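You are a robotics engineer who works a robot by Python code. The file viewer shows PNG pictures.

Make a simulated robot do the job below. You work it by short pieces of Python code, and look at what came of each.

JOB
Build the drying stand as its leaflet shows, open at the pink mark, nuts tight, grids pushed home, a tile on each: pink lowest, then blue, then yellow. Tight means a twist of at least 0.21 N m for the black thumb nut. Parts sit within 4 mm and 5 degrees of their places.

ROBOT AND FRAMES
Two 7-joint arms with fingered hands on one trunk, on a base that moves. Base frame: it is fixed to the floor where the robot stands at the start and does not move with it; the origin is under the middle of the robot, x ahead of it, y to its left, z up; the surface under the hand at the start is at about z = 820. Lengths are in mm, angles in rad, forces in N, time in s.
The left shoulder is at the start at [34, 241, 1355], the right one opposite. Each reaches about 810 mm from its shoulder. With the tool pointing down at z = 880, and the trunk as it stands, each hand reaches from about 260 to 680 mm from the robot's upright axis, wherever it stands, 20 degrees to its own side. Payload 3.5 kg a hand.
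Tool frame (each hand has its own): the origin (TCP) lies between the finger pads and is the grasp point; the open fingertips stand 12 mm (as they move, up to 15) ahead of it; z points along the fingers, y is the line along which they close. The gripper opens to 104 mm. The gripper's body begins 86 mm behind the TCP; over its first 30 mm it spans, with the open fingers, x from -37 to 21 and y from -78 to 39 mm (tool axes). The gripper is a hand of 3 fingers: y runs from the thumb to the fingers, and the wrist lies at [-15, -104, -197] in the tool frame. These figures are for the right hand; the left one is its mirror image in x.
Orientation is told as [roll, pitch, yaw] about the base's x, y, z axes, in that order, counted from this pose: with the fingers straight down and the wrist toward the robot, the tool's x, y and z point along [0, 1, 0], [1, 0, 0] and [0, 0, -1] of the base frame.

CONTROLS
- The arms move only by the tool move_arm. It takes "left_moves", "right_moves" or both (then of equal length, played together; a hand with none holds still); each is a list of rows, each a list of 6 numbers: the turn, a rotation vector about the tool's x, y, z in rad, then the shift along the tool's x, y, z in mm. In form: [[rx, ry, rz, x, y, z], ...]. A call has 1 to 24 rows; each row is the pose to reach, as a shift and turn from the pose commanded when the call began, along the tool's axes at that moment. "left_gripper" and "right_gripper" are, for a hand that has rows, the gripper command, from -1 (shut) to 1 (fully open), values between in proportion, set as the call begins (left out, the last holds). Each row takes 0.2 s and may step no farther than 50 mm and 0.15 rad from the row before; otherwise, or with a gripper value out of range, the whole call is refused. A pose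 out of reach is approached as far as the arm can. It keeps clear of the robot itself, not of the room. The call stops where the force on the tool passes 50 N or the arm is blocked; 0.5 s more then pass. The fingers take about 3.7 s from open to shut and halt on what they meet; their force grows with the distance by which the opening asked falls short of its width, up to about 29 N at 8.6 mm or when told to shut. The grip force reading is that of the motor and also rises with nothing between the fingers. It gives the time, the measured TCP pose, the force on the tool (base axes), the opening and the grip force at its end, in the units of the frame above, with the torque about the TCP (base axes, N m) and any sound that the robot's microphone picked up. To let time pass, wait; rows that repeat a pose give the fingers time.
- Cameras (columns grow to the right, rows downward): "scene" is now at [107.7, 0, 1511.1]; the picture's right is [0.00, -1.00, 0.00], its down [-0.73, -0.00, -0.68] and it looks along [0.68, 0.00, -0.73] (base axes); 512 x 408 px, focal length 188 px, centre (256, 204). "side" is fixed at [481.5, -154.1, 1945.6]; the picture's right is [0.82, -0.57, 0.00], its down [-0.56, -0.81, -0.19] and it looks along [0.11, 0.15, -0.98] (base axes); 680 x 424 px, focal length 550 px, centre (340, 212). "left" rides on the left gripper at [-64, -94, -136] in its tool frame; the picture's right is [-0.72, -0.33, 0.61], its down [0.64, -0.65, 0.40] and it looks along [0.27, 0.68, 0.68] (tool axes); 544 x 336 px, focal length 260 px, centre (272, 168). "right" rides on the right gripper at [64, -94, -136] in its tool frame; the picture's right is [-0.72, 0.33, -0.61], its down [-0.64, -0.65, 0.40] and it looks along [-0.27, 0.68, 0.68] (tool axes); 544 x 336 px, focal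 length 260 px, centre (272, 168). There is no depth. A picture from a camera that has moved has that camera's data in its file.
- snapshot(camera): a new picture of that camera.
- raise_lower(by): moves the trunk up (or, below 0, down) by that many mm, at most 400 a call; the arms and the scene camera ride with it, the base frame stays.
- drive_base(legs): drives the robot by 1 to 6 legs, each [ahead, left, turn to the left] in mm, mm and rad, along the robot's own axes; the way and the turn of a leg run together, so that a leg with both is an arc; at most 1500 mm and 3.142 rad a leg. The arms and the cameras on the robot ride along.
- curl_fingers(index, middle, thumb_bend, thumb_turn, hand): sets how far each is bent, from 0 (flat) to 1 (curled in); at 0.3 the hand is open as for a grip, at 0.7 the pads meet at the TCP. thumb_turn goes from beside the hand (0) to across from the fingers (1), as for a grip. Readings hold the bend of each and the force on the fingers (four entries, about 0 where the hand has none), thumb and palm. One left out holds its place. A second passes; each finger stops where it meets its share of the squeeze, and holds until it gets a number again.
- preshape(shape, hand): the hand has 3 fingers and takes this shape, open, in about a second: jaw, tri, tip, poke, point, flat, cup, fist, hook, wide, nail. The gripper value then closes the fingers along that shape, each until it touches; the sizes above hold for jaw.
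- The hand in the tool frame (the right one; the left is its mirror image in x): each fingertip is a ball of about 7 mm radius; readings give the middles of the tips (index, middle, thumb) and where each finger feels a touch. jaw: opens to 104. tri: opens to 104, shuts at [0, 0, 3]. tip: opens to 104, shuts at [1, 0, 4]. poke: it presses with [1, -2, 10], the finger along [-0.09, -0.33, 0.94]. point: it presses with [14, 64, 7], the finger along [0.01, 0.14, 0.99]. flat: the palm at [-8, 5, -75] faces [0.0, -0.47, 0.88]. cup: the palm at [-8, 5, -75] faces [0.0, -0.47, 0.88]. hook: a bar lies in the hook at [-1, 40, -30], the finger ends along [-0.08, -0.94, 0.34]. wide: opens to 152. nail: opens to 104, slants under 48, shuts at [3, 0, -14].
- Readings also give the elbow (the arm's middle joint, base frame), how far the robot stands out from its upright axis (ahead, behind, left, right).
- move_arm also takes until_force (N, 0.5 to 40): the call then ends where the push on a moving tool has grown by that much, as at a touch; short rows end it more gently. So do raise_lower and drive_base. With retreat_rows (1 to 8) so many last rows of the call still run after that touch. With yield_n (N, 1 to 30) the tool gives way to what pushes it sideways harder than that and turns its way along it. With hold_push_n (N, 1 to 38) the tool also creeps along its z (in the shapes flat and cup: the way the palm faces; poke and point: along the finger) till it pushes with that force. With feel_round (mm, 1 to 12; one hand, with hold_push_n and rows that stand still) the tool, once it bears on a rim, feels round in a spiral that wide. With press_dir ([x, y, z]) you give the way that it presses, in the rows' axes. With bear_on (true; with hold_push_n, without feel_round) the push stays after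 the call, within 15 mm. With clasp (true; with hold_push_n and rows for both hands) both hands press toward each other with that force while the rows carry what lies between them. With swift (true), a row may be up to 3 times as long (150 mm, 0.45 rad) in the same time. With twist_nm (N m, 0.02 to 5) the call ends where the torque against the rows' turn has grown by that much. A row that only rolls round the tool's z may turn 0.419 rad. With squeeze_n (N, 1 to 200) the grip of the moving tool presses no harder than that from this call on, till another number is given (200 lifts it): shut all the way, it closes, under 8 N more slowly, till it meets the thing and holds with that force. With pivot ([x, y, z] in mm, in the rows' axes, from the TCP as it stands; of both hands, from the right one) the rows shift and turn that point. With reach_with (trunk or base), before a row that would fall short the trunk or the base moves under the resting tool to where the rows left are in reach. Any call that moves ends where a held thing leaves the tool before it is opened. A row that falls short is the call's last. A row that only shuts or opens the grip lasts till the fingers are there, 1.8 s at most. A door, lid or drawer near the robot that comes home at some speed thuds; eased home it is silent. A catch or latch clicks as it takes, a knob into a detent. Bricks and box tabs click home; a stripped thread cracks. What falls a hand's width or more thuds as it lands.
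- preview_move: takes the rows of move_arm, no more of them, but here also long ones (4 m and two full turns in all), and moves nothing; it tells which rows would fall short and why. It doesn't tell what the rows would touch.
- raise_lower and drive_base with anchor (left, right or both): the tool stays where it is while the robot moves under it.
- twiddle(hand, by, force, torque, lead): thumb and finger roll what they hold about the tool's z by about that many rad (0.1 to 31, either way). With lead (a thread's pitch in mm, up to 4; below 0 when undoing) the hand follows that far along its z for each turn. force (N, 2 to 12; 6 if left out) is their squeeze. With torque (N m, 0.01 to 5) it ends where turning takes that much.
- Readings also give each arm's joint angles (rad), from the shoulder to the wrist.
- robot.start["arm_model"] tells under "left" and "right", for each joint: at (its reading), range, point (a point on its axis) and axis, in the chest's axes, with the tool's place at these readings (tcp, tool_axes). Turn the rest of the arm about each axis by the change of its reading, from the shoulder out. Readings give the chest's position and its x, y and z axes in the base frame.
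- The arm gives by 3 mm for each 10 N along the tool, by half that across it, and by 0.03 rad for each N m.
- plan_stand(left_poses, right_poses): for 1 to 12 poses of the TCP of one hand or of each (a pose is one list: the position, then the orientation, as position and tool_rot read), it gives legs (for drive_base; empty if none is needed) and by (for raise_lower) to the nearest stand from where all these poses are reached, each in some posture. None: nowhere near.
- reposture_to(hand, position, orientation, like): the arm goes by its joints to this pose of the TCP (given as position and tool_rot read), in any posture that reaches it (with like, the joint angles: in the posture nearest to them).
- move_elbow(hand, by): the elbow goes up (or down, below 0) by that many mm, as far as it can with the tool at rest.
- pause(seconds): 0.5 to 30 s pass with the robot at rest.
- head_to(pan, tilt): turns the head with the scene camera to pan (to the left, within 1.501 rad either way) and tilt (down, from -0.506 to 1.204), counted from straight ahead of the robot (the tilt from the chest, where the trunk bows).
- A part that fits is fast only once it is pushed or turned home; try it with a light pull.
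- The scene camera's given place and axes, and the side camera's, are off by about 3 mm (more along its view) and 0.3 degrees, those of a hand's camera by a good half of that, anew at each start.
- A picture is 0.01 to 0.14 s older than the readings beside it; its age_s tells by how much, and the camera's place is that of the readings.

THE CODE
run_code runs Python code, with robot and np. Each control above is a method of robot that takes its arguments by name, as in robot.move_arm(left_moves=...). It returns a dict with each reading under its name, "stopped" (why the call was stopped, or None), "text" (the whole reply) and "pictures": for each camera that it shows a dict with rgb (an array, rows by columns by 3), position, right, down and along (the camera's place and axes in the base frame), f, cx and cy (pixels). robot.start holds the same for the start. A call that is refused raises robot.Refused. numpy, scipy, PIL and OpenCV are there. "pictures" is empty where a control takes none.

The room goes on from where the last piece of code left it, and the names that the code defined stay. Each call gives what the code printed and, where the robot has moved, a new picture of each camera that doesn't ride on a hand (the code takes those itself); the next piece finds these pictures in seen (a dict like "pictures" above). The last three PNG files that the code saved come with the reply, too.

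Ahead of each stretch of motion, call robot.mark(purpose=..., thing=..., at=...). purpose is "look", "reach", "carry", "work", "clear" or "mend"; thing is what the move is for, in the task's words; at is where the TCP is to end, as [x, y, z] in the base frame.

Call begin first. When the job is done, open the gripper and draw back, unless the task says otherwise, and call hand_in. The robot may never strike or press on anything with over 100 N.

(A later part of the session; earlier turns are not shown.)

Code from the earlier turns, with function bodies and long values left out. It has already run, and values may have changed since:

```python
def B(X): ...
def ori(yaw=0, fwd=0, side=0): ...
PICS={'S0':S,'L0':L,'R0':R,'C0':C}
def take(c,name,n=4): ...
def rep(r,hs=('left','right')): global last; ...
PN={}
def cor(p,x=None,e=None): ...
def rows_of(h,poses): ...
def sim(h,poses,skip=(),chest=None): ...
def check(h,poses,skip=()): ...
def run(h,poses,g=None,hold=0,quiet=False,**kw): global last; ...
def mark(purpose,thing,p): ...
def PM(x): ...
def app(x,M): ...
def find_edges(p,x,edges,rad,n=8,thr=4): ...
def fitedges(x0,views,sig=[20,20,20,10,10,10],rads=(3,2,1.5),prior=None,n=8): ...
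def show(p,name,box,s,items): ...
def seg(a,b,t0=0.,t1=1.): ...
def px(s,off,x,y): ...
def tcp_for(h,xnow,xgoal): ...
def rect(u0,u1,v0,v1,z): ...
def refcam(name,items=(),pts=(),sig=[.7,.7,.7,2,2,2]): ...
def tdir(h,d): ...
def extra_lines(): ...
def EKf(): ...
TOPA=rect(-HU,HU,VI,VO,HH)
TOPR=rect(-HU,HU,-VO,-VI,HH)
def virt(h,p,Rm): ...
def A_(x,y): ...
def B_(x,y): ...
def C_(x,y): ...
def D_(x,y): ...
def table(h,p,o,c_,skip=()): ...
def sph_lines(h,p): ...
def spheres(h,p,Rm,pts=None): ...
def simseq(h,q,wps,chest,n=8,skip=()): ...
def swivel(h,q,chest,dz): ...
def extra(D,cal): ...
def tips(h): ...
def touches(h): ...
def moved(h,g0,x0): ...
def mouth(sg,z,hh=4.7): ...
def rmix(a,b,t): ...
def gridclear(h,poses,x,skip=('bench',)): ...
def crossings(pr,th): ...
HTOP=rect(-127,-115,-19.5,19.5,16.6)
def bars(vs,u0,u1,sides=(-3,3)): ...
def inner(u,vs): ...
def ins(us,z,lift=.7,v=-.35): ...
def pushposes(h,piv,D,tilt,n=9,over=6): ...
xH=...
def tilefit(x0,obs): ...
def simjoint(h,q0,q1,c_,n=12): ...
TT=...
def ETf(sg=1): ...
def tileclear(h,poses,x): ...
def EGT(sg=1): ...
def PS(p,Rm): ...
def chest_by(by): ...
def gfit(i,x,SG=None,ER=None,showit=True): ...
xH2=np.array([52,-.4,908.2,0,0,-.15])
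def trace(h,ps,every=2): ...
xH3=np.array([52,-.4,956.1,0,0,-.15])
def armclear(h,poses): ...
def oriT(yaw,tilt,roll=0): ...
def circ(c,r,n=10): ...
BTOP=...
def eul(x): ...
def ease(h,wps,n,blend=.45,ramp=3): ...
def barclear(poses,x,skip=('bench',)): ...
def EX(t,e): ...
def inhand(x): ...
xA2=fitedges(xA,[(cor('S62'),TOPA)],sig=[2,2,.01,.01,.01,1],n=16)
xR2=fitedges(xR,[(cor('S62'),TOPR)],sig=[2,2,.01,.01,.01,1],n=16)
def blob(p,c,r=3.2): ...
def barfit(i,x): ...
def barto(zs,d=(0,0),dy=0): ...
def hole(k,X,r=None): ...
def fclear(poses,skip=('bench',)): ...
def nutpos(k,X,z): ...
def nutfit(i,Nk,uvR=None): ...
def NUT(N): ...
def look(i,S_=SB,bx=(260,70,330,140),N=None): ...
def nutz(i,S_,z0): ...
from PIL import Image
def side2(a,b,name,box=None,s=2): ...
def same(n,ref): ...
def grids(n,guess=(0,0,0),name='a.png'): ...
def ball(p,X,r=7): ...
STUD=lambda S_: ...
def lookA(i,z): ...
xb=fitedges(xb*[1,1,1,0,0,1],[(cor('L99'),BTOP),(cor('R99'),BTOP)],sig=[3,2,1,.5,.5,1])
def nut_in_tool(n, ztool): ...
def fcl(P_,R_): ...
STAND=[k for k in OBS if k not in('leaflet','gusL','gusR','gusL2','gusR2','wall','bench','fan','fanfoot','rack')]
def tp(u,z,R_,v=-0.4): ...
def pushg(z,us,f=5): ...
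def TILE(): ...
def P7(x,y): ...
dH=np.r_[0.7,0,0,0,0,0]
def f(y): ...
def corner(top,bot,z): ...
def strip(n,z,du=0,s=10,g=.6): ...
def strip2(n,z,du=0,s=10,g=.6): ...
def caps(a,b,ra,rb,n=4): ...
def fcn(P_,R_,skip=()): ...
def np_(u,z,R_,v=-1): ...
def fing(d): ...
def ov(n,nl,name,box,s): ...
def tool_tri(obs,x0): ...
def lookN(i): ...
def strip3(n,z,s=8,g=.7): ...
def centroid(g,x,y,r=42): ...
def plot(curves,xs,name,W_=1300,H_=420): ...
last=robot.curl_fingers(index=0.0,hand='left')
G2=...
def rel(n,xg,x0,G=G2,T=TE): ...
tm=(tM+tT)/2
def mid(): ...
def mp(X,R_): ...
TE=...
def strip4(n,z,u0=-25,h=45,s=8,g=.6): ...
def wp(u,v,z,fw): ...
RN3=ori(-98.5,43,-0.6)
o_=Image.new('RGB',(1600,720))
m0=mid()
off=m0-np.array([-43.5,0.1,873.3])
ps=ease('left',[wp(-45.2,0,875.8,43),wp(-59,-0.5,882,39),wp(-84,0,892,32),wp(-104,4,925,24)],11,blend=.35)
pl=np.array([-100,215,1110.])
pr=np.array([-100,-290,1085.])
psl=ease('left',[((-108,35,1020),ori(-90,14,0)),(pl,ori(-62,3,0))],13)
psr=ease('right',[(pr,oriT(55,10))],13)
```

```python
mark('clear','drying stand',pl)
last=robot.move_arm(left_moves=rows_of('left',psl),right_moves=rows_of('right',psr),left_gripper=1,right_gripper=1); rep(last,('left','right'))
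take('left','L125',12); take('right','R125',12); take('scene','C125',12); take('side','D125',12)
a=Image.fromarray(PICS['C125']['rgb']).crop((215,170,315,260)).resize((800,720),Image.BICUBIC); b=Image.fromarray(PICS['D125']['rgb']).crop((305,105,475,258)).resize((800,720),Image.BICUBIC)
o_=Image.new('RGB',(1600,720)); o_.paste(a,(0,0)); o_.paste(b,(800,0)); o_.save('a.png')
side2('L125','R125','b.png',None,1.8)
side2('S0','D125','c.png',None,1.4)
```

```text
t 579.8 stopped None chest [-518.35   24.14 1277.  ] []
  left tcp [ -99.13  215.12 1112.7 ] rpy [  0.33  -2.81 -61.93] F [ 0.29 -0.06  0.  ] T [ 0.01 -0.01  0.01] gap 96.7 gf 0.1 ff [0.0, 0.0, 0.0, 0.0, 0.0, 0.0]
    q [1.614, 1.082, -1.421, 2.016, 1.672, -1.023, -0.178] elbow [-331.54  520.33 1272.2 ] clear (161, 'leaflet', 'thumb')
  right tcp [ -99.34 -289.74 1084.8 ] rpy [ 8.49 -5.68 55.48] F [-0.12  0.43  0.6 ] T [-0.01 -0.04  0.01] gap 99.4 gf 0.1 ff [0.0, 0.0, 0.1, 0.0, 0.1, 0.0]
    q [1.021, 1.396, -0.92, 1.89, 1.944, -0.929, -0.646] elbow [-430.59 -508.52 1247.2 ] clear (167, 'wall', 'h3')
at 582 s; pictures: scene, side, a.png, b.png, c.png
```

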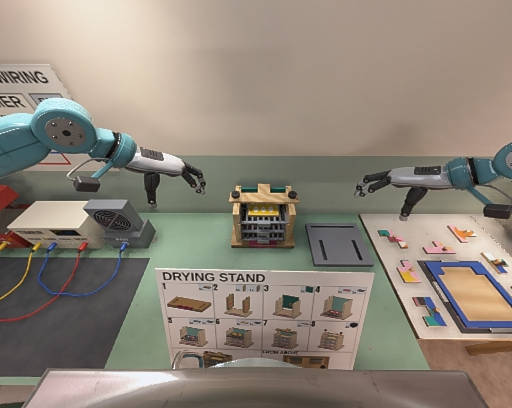

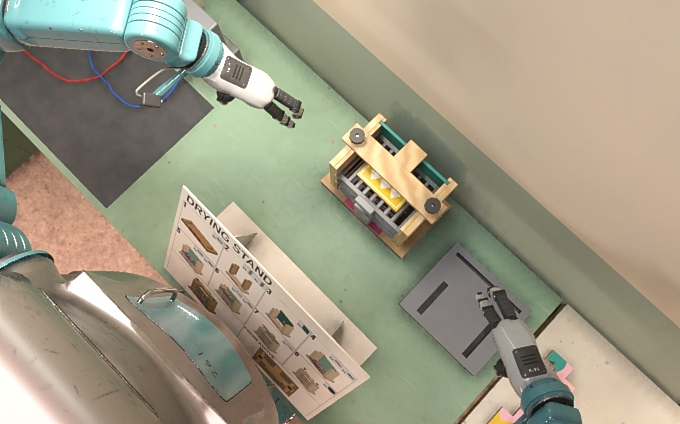

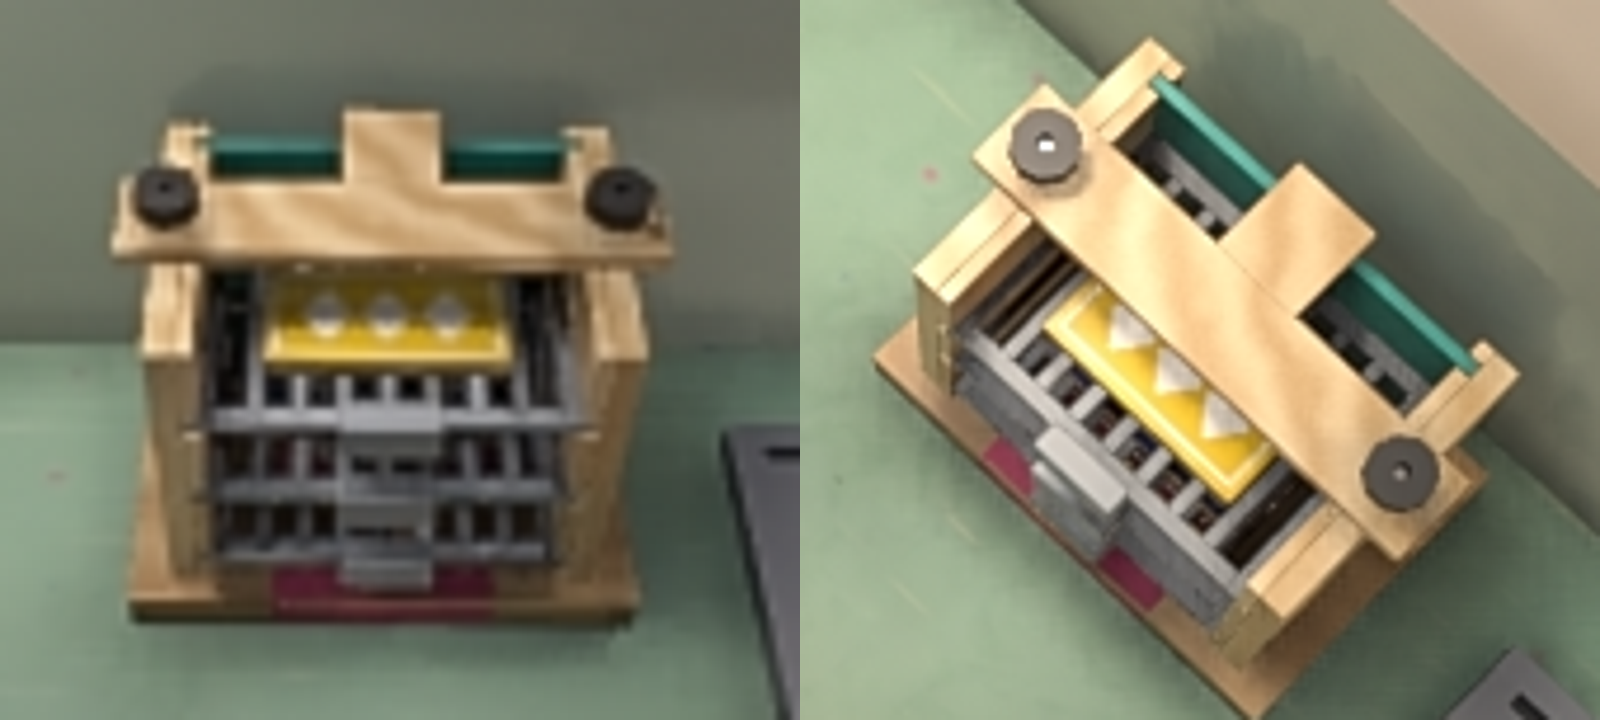

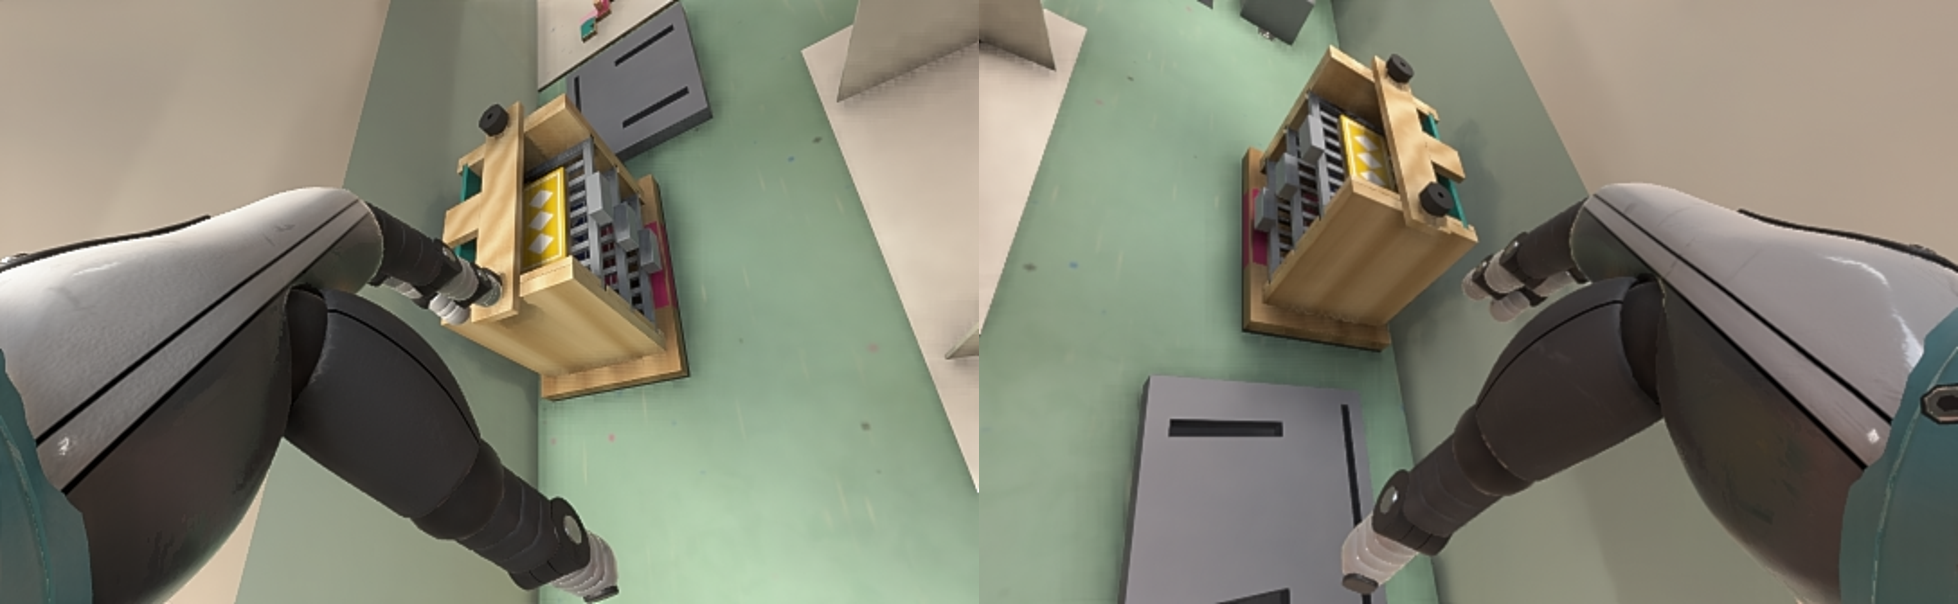

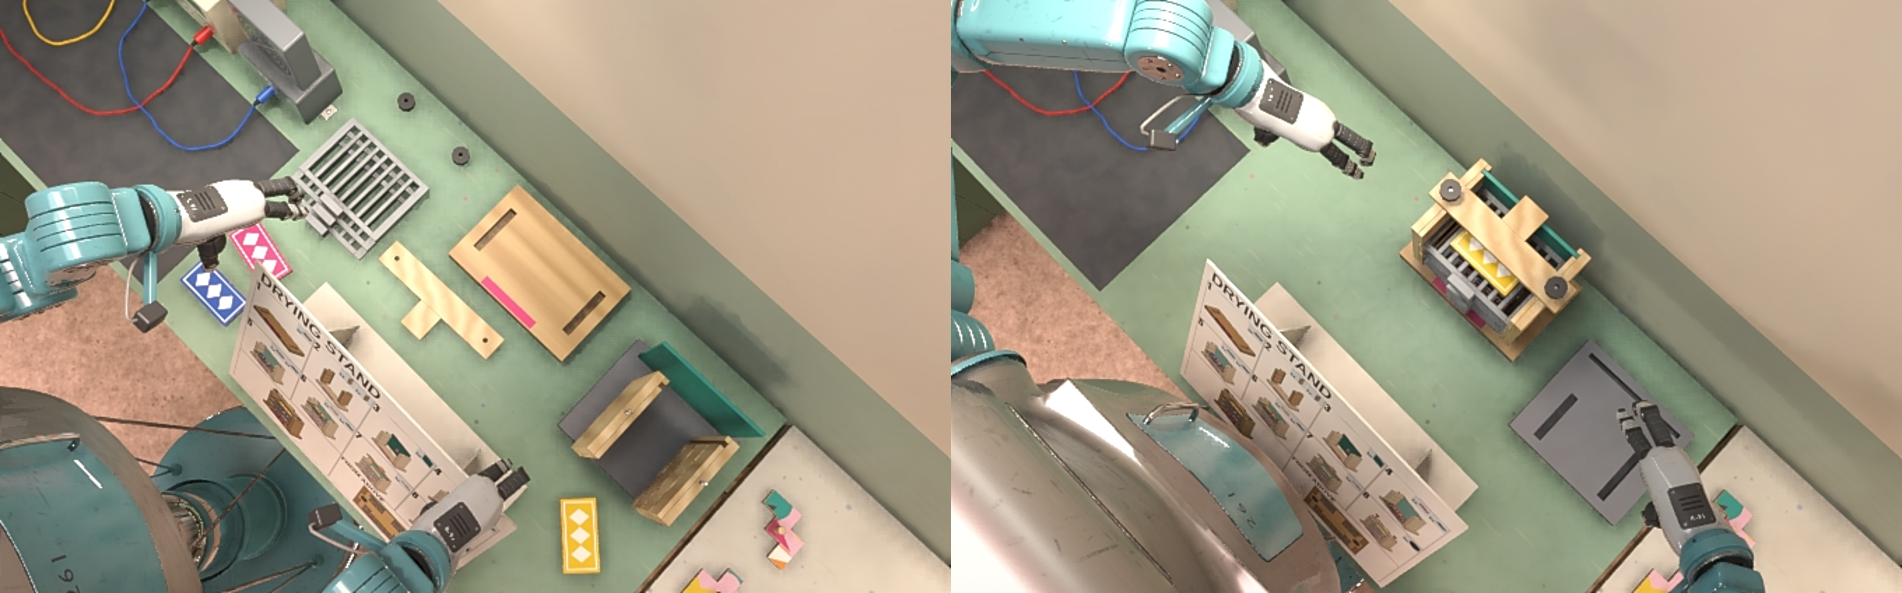

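```python
for n in('L125','R125','D125'): refcam(n,[(xb*[1,1,1,0,0,1],BTOP)],sig=[2,2,2,2,2,2])
V=lambda E:[(cor(n),E) for n in('L125','R125','D125')]
g3=fitedges(xH3+dH,V(HTOP),sig=[5,5,2,.2,.2,2],rads=(1.5,1))
ty=fitedges(np.array([-12,-.4,968.7,0,0,0]),[(cor('L125'),ETf(1)[2:]+ETf(-1)[6:])],sig=[5,5,.3,.1,.1,3],rads=(1.5,1))
fitedges(xA2,V(TOPA),sig=[3,3,3,.2,.2,2],rads=(1.5,1)); fitedges(xR2,V(TOPR),sig=[3,3,3,.2,.2,2],rads=(1.5,1))
show(cor('L125'),'a.png',(235,40,395,230),6,[(g3,HTOP),(ty,TT),(xH2+dH,HTOP),(xH+dH,HTOP)])
```

```text
cam L125 [ 0.06  0.15  3.31 -0.48  1.12  0.2 ] n 64 rms 0.49
cam R125 [ 0.32 -1.73  3.12 -0.53 -1.   -2.55] n 61 rms 0.47
cam D125 [ 0.2  -0.77  4.36  0.3  -0.08  0.1 ] n 61 rms 0.5
edge fit [ 54.15   1.7  954.15   0.01  -0.08   0.36] sd [0.16 1.39 0.49 0.18 0.22 0.65] n 95 rms 0.28
edge fit [-12.75   2.19 968.55   0.06  -0.01  -0.25] sd [0.28 0.35 0.34 0.12 0.1  0.36] n 96 rms 0.1
edge fit [  2.34  89.69 841.99   0.04   0.29   0.07] sd [0.51 0.58 0.19 0.2  0.16 0.27] n 82 rms 0.42
edge fit [  2.   -88.99 842.07   0.03   0.39  -0.09] sd [0.45 0.59 0.18 0.2  0.14 0.27] n 88 rms 0.35
at 582 s; pictures: a.png
```

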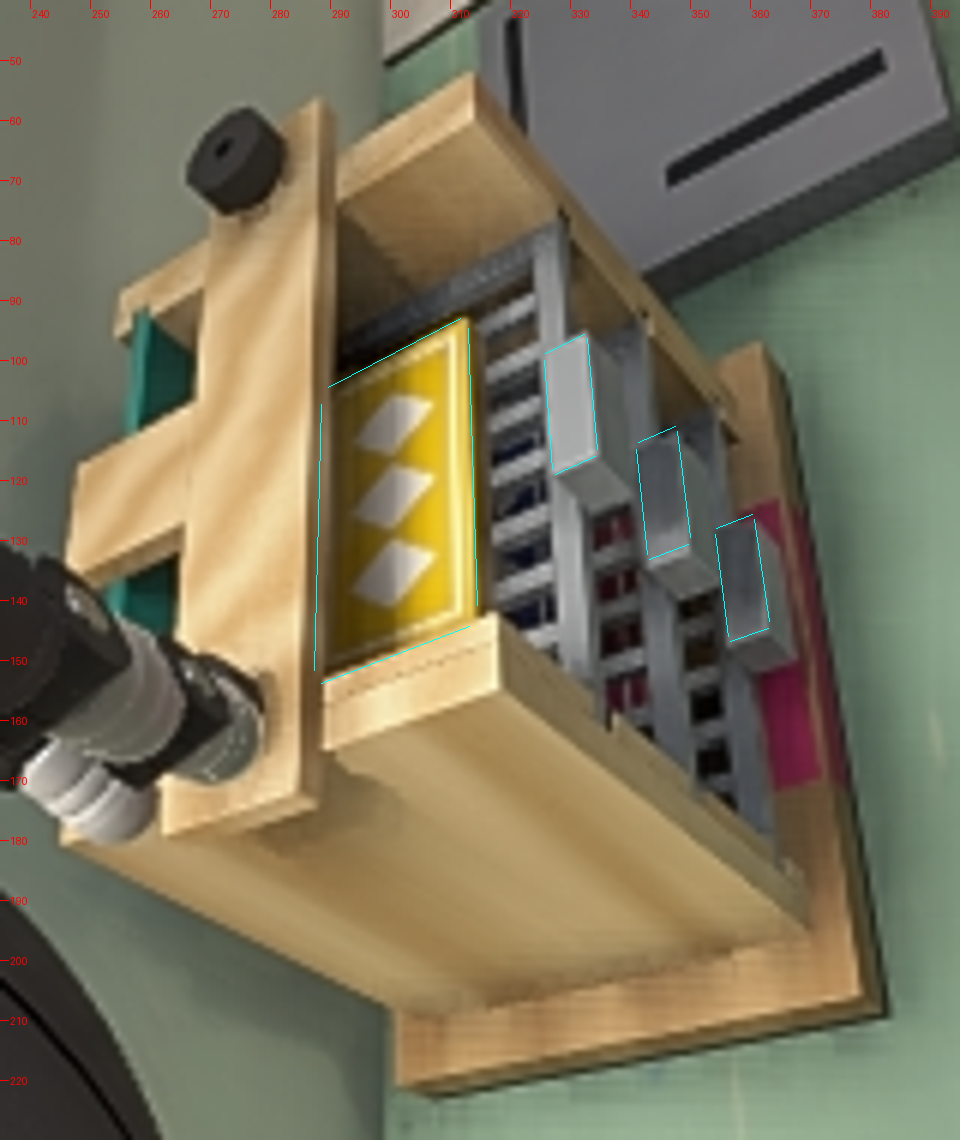

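Request:
hand_in()

```text
Handed in.
```

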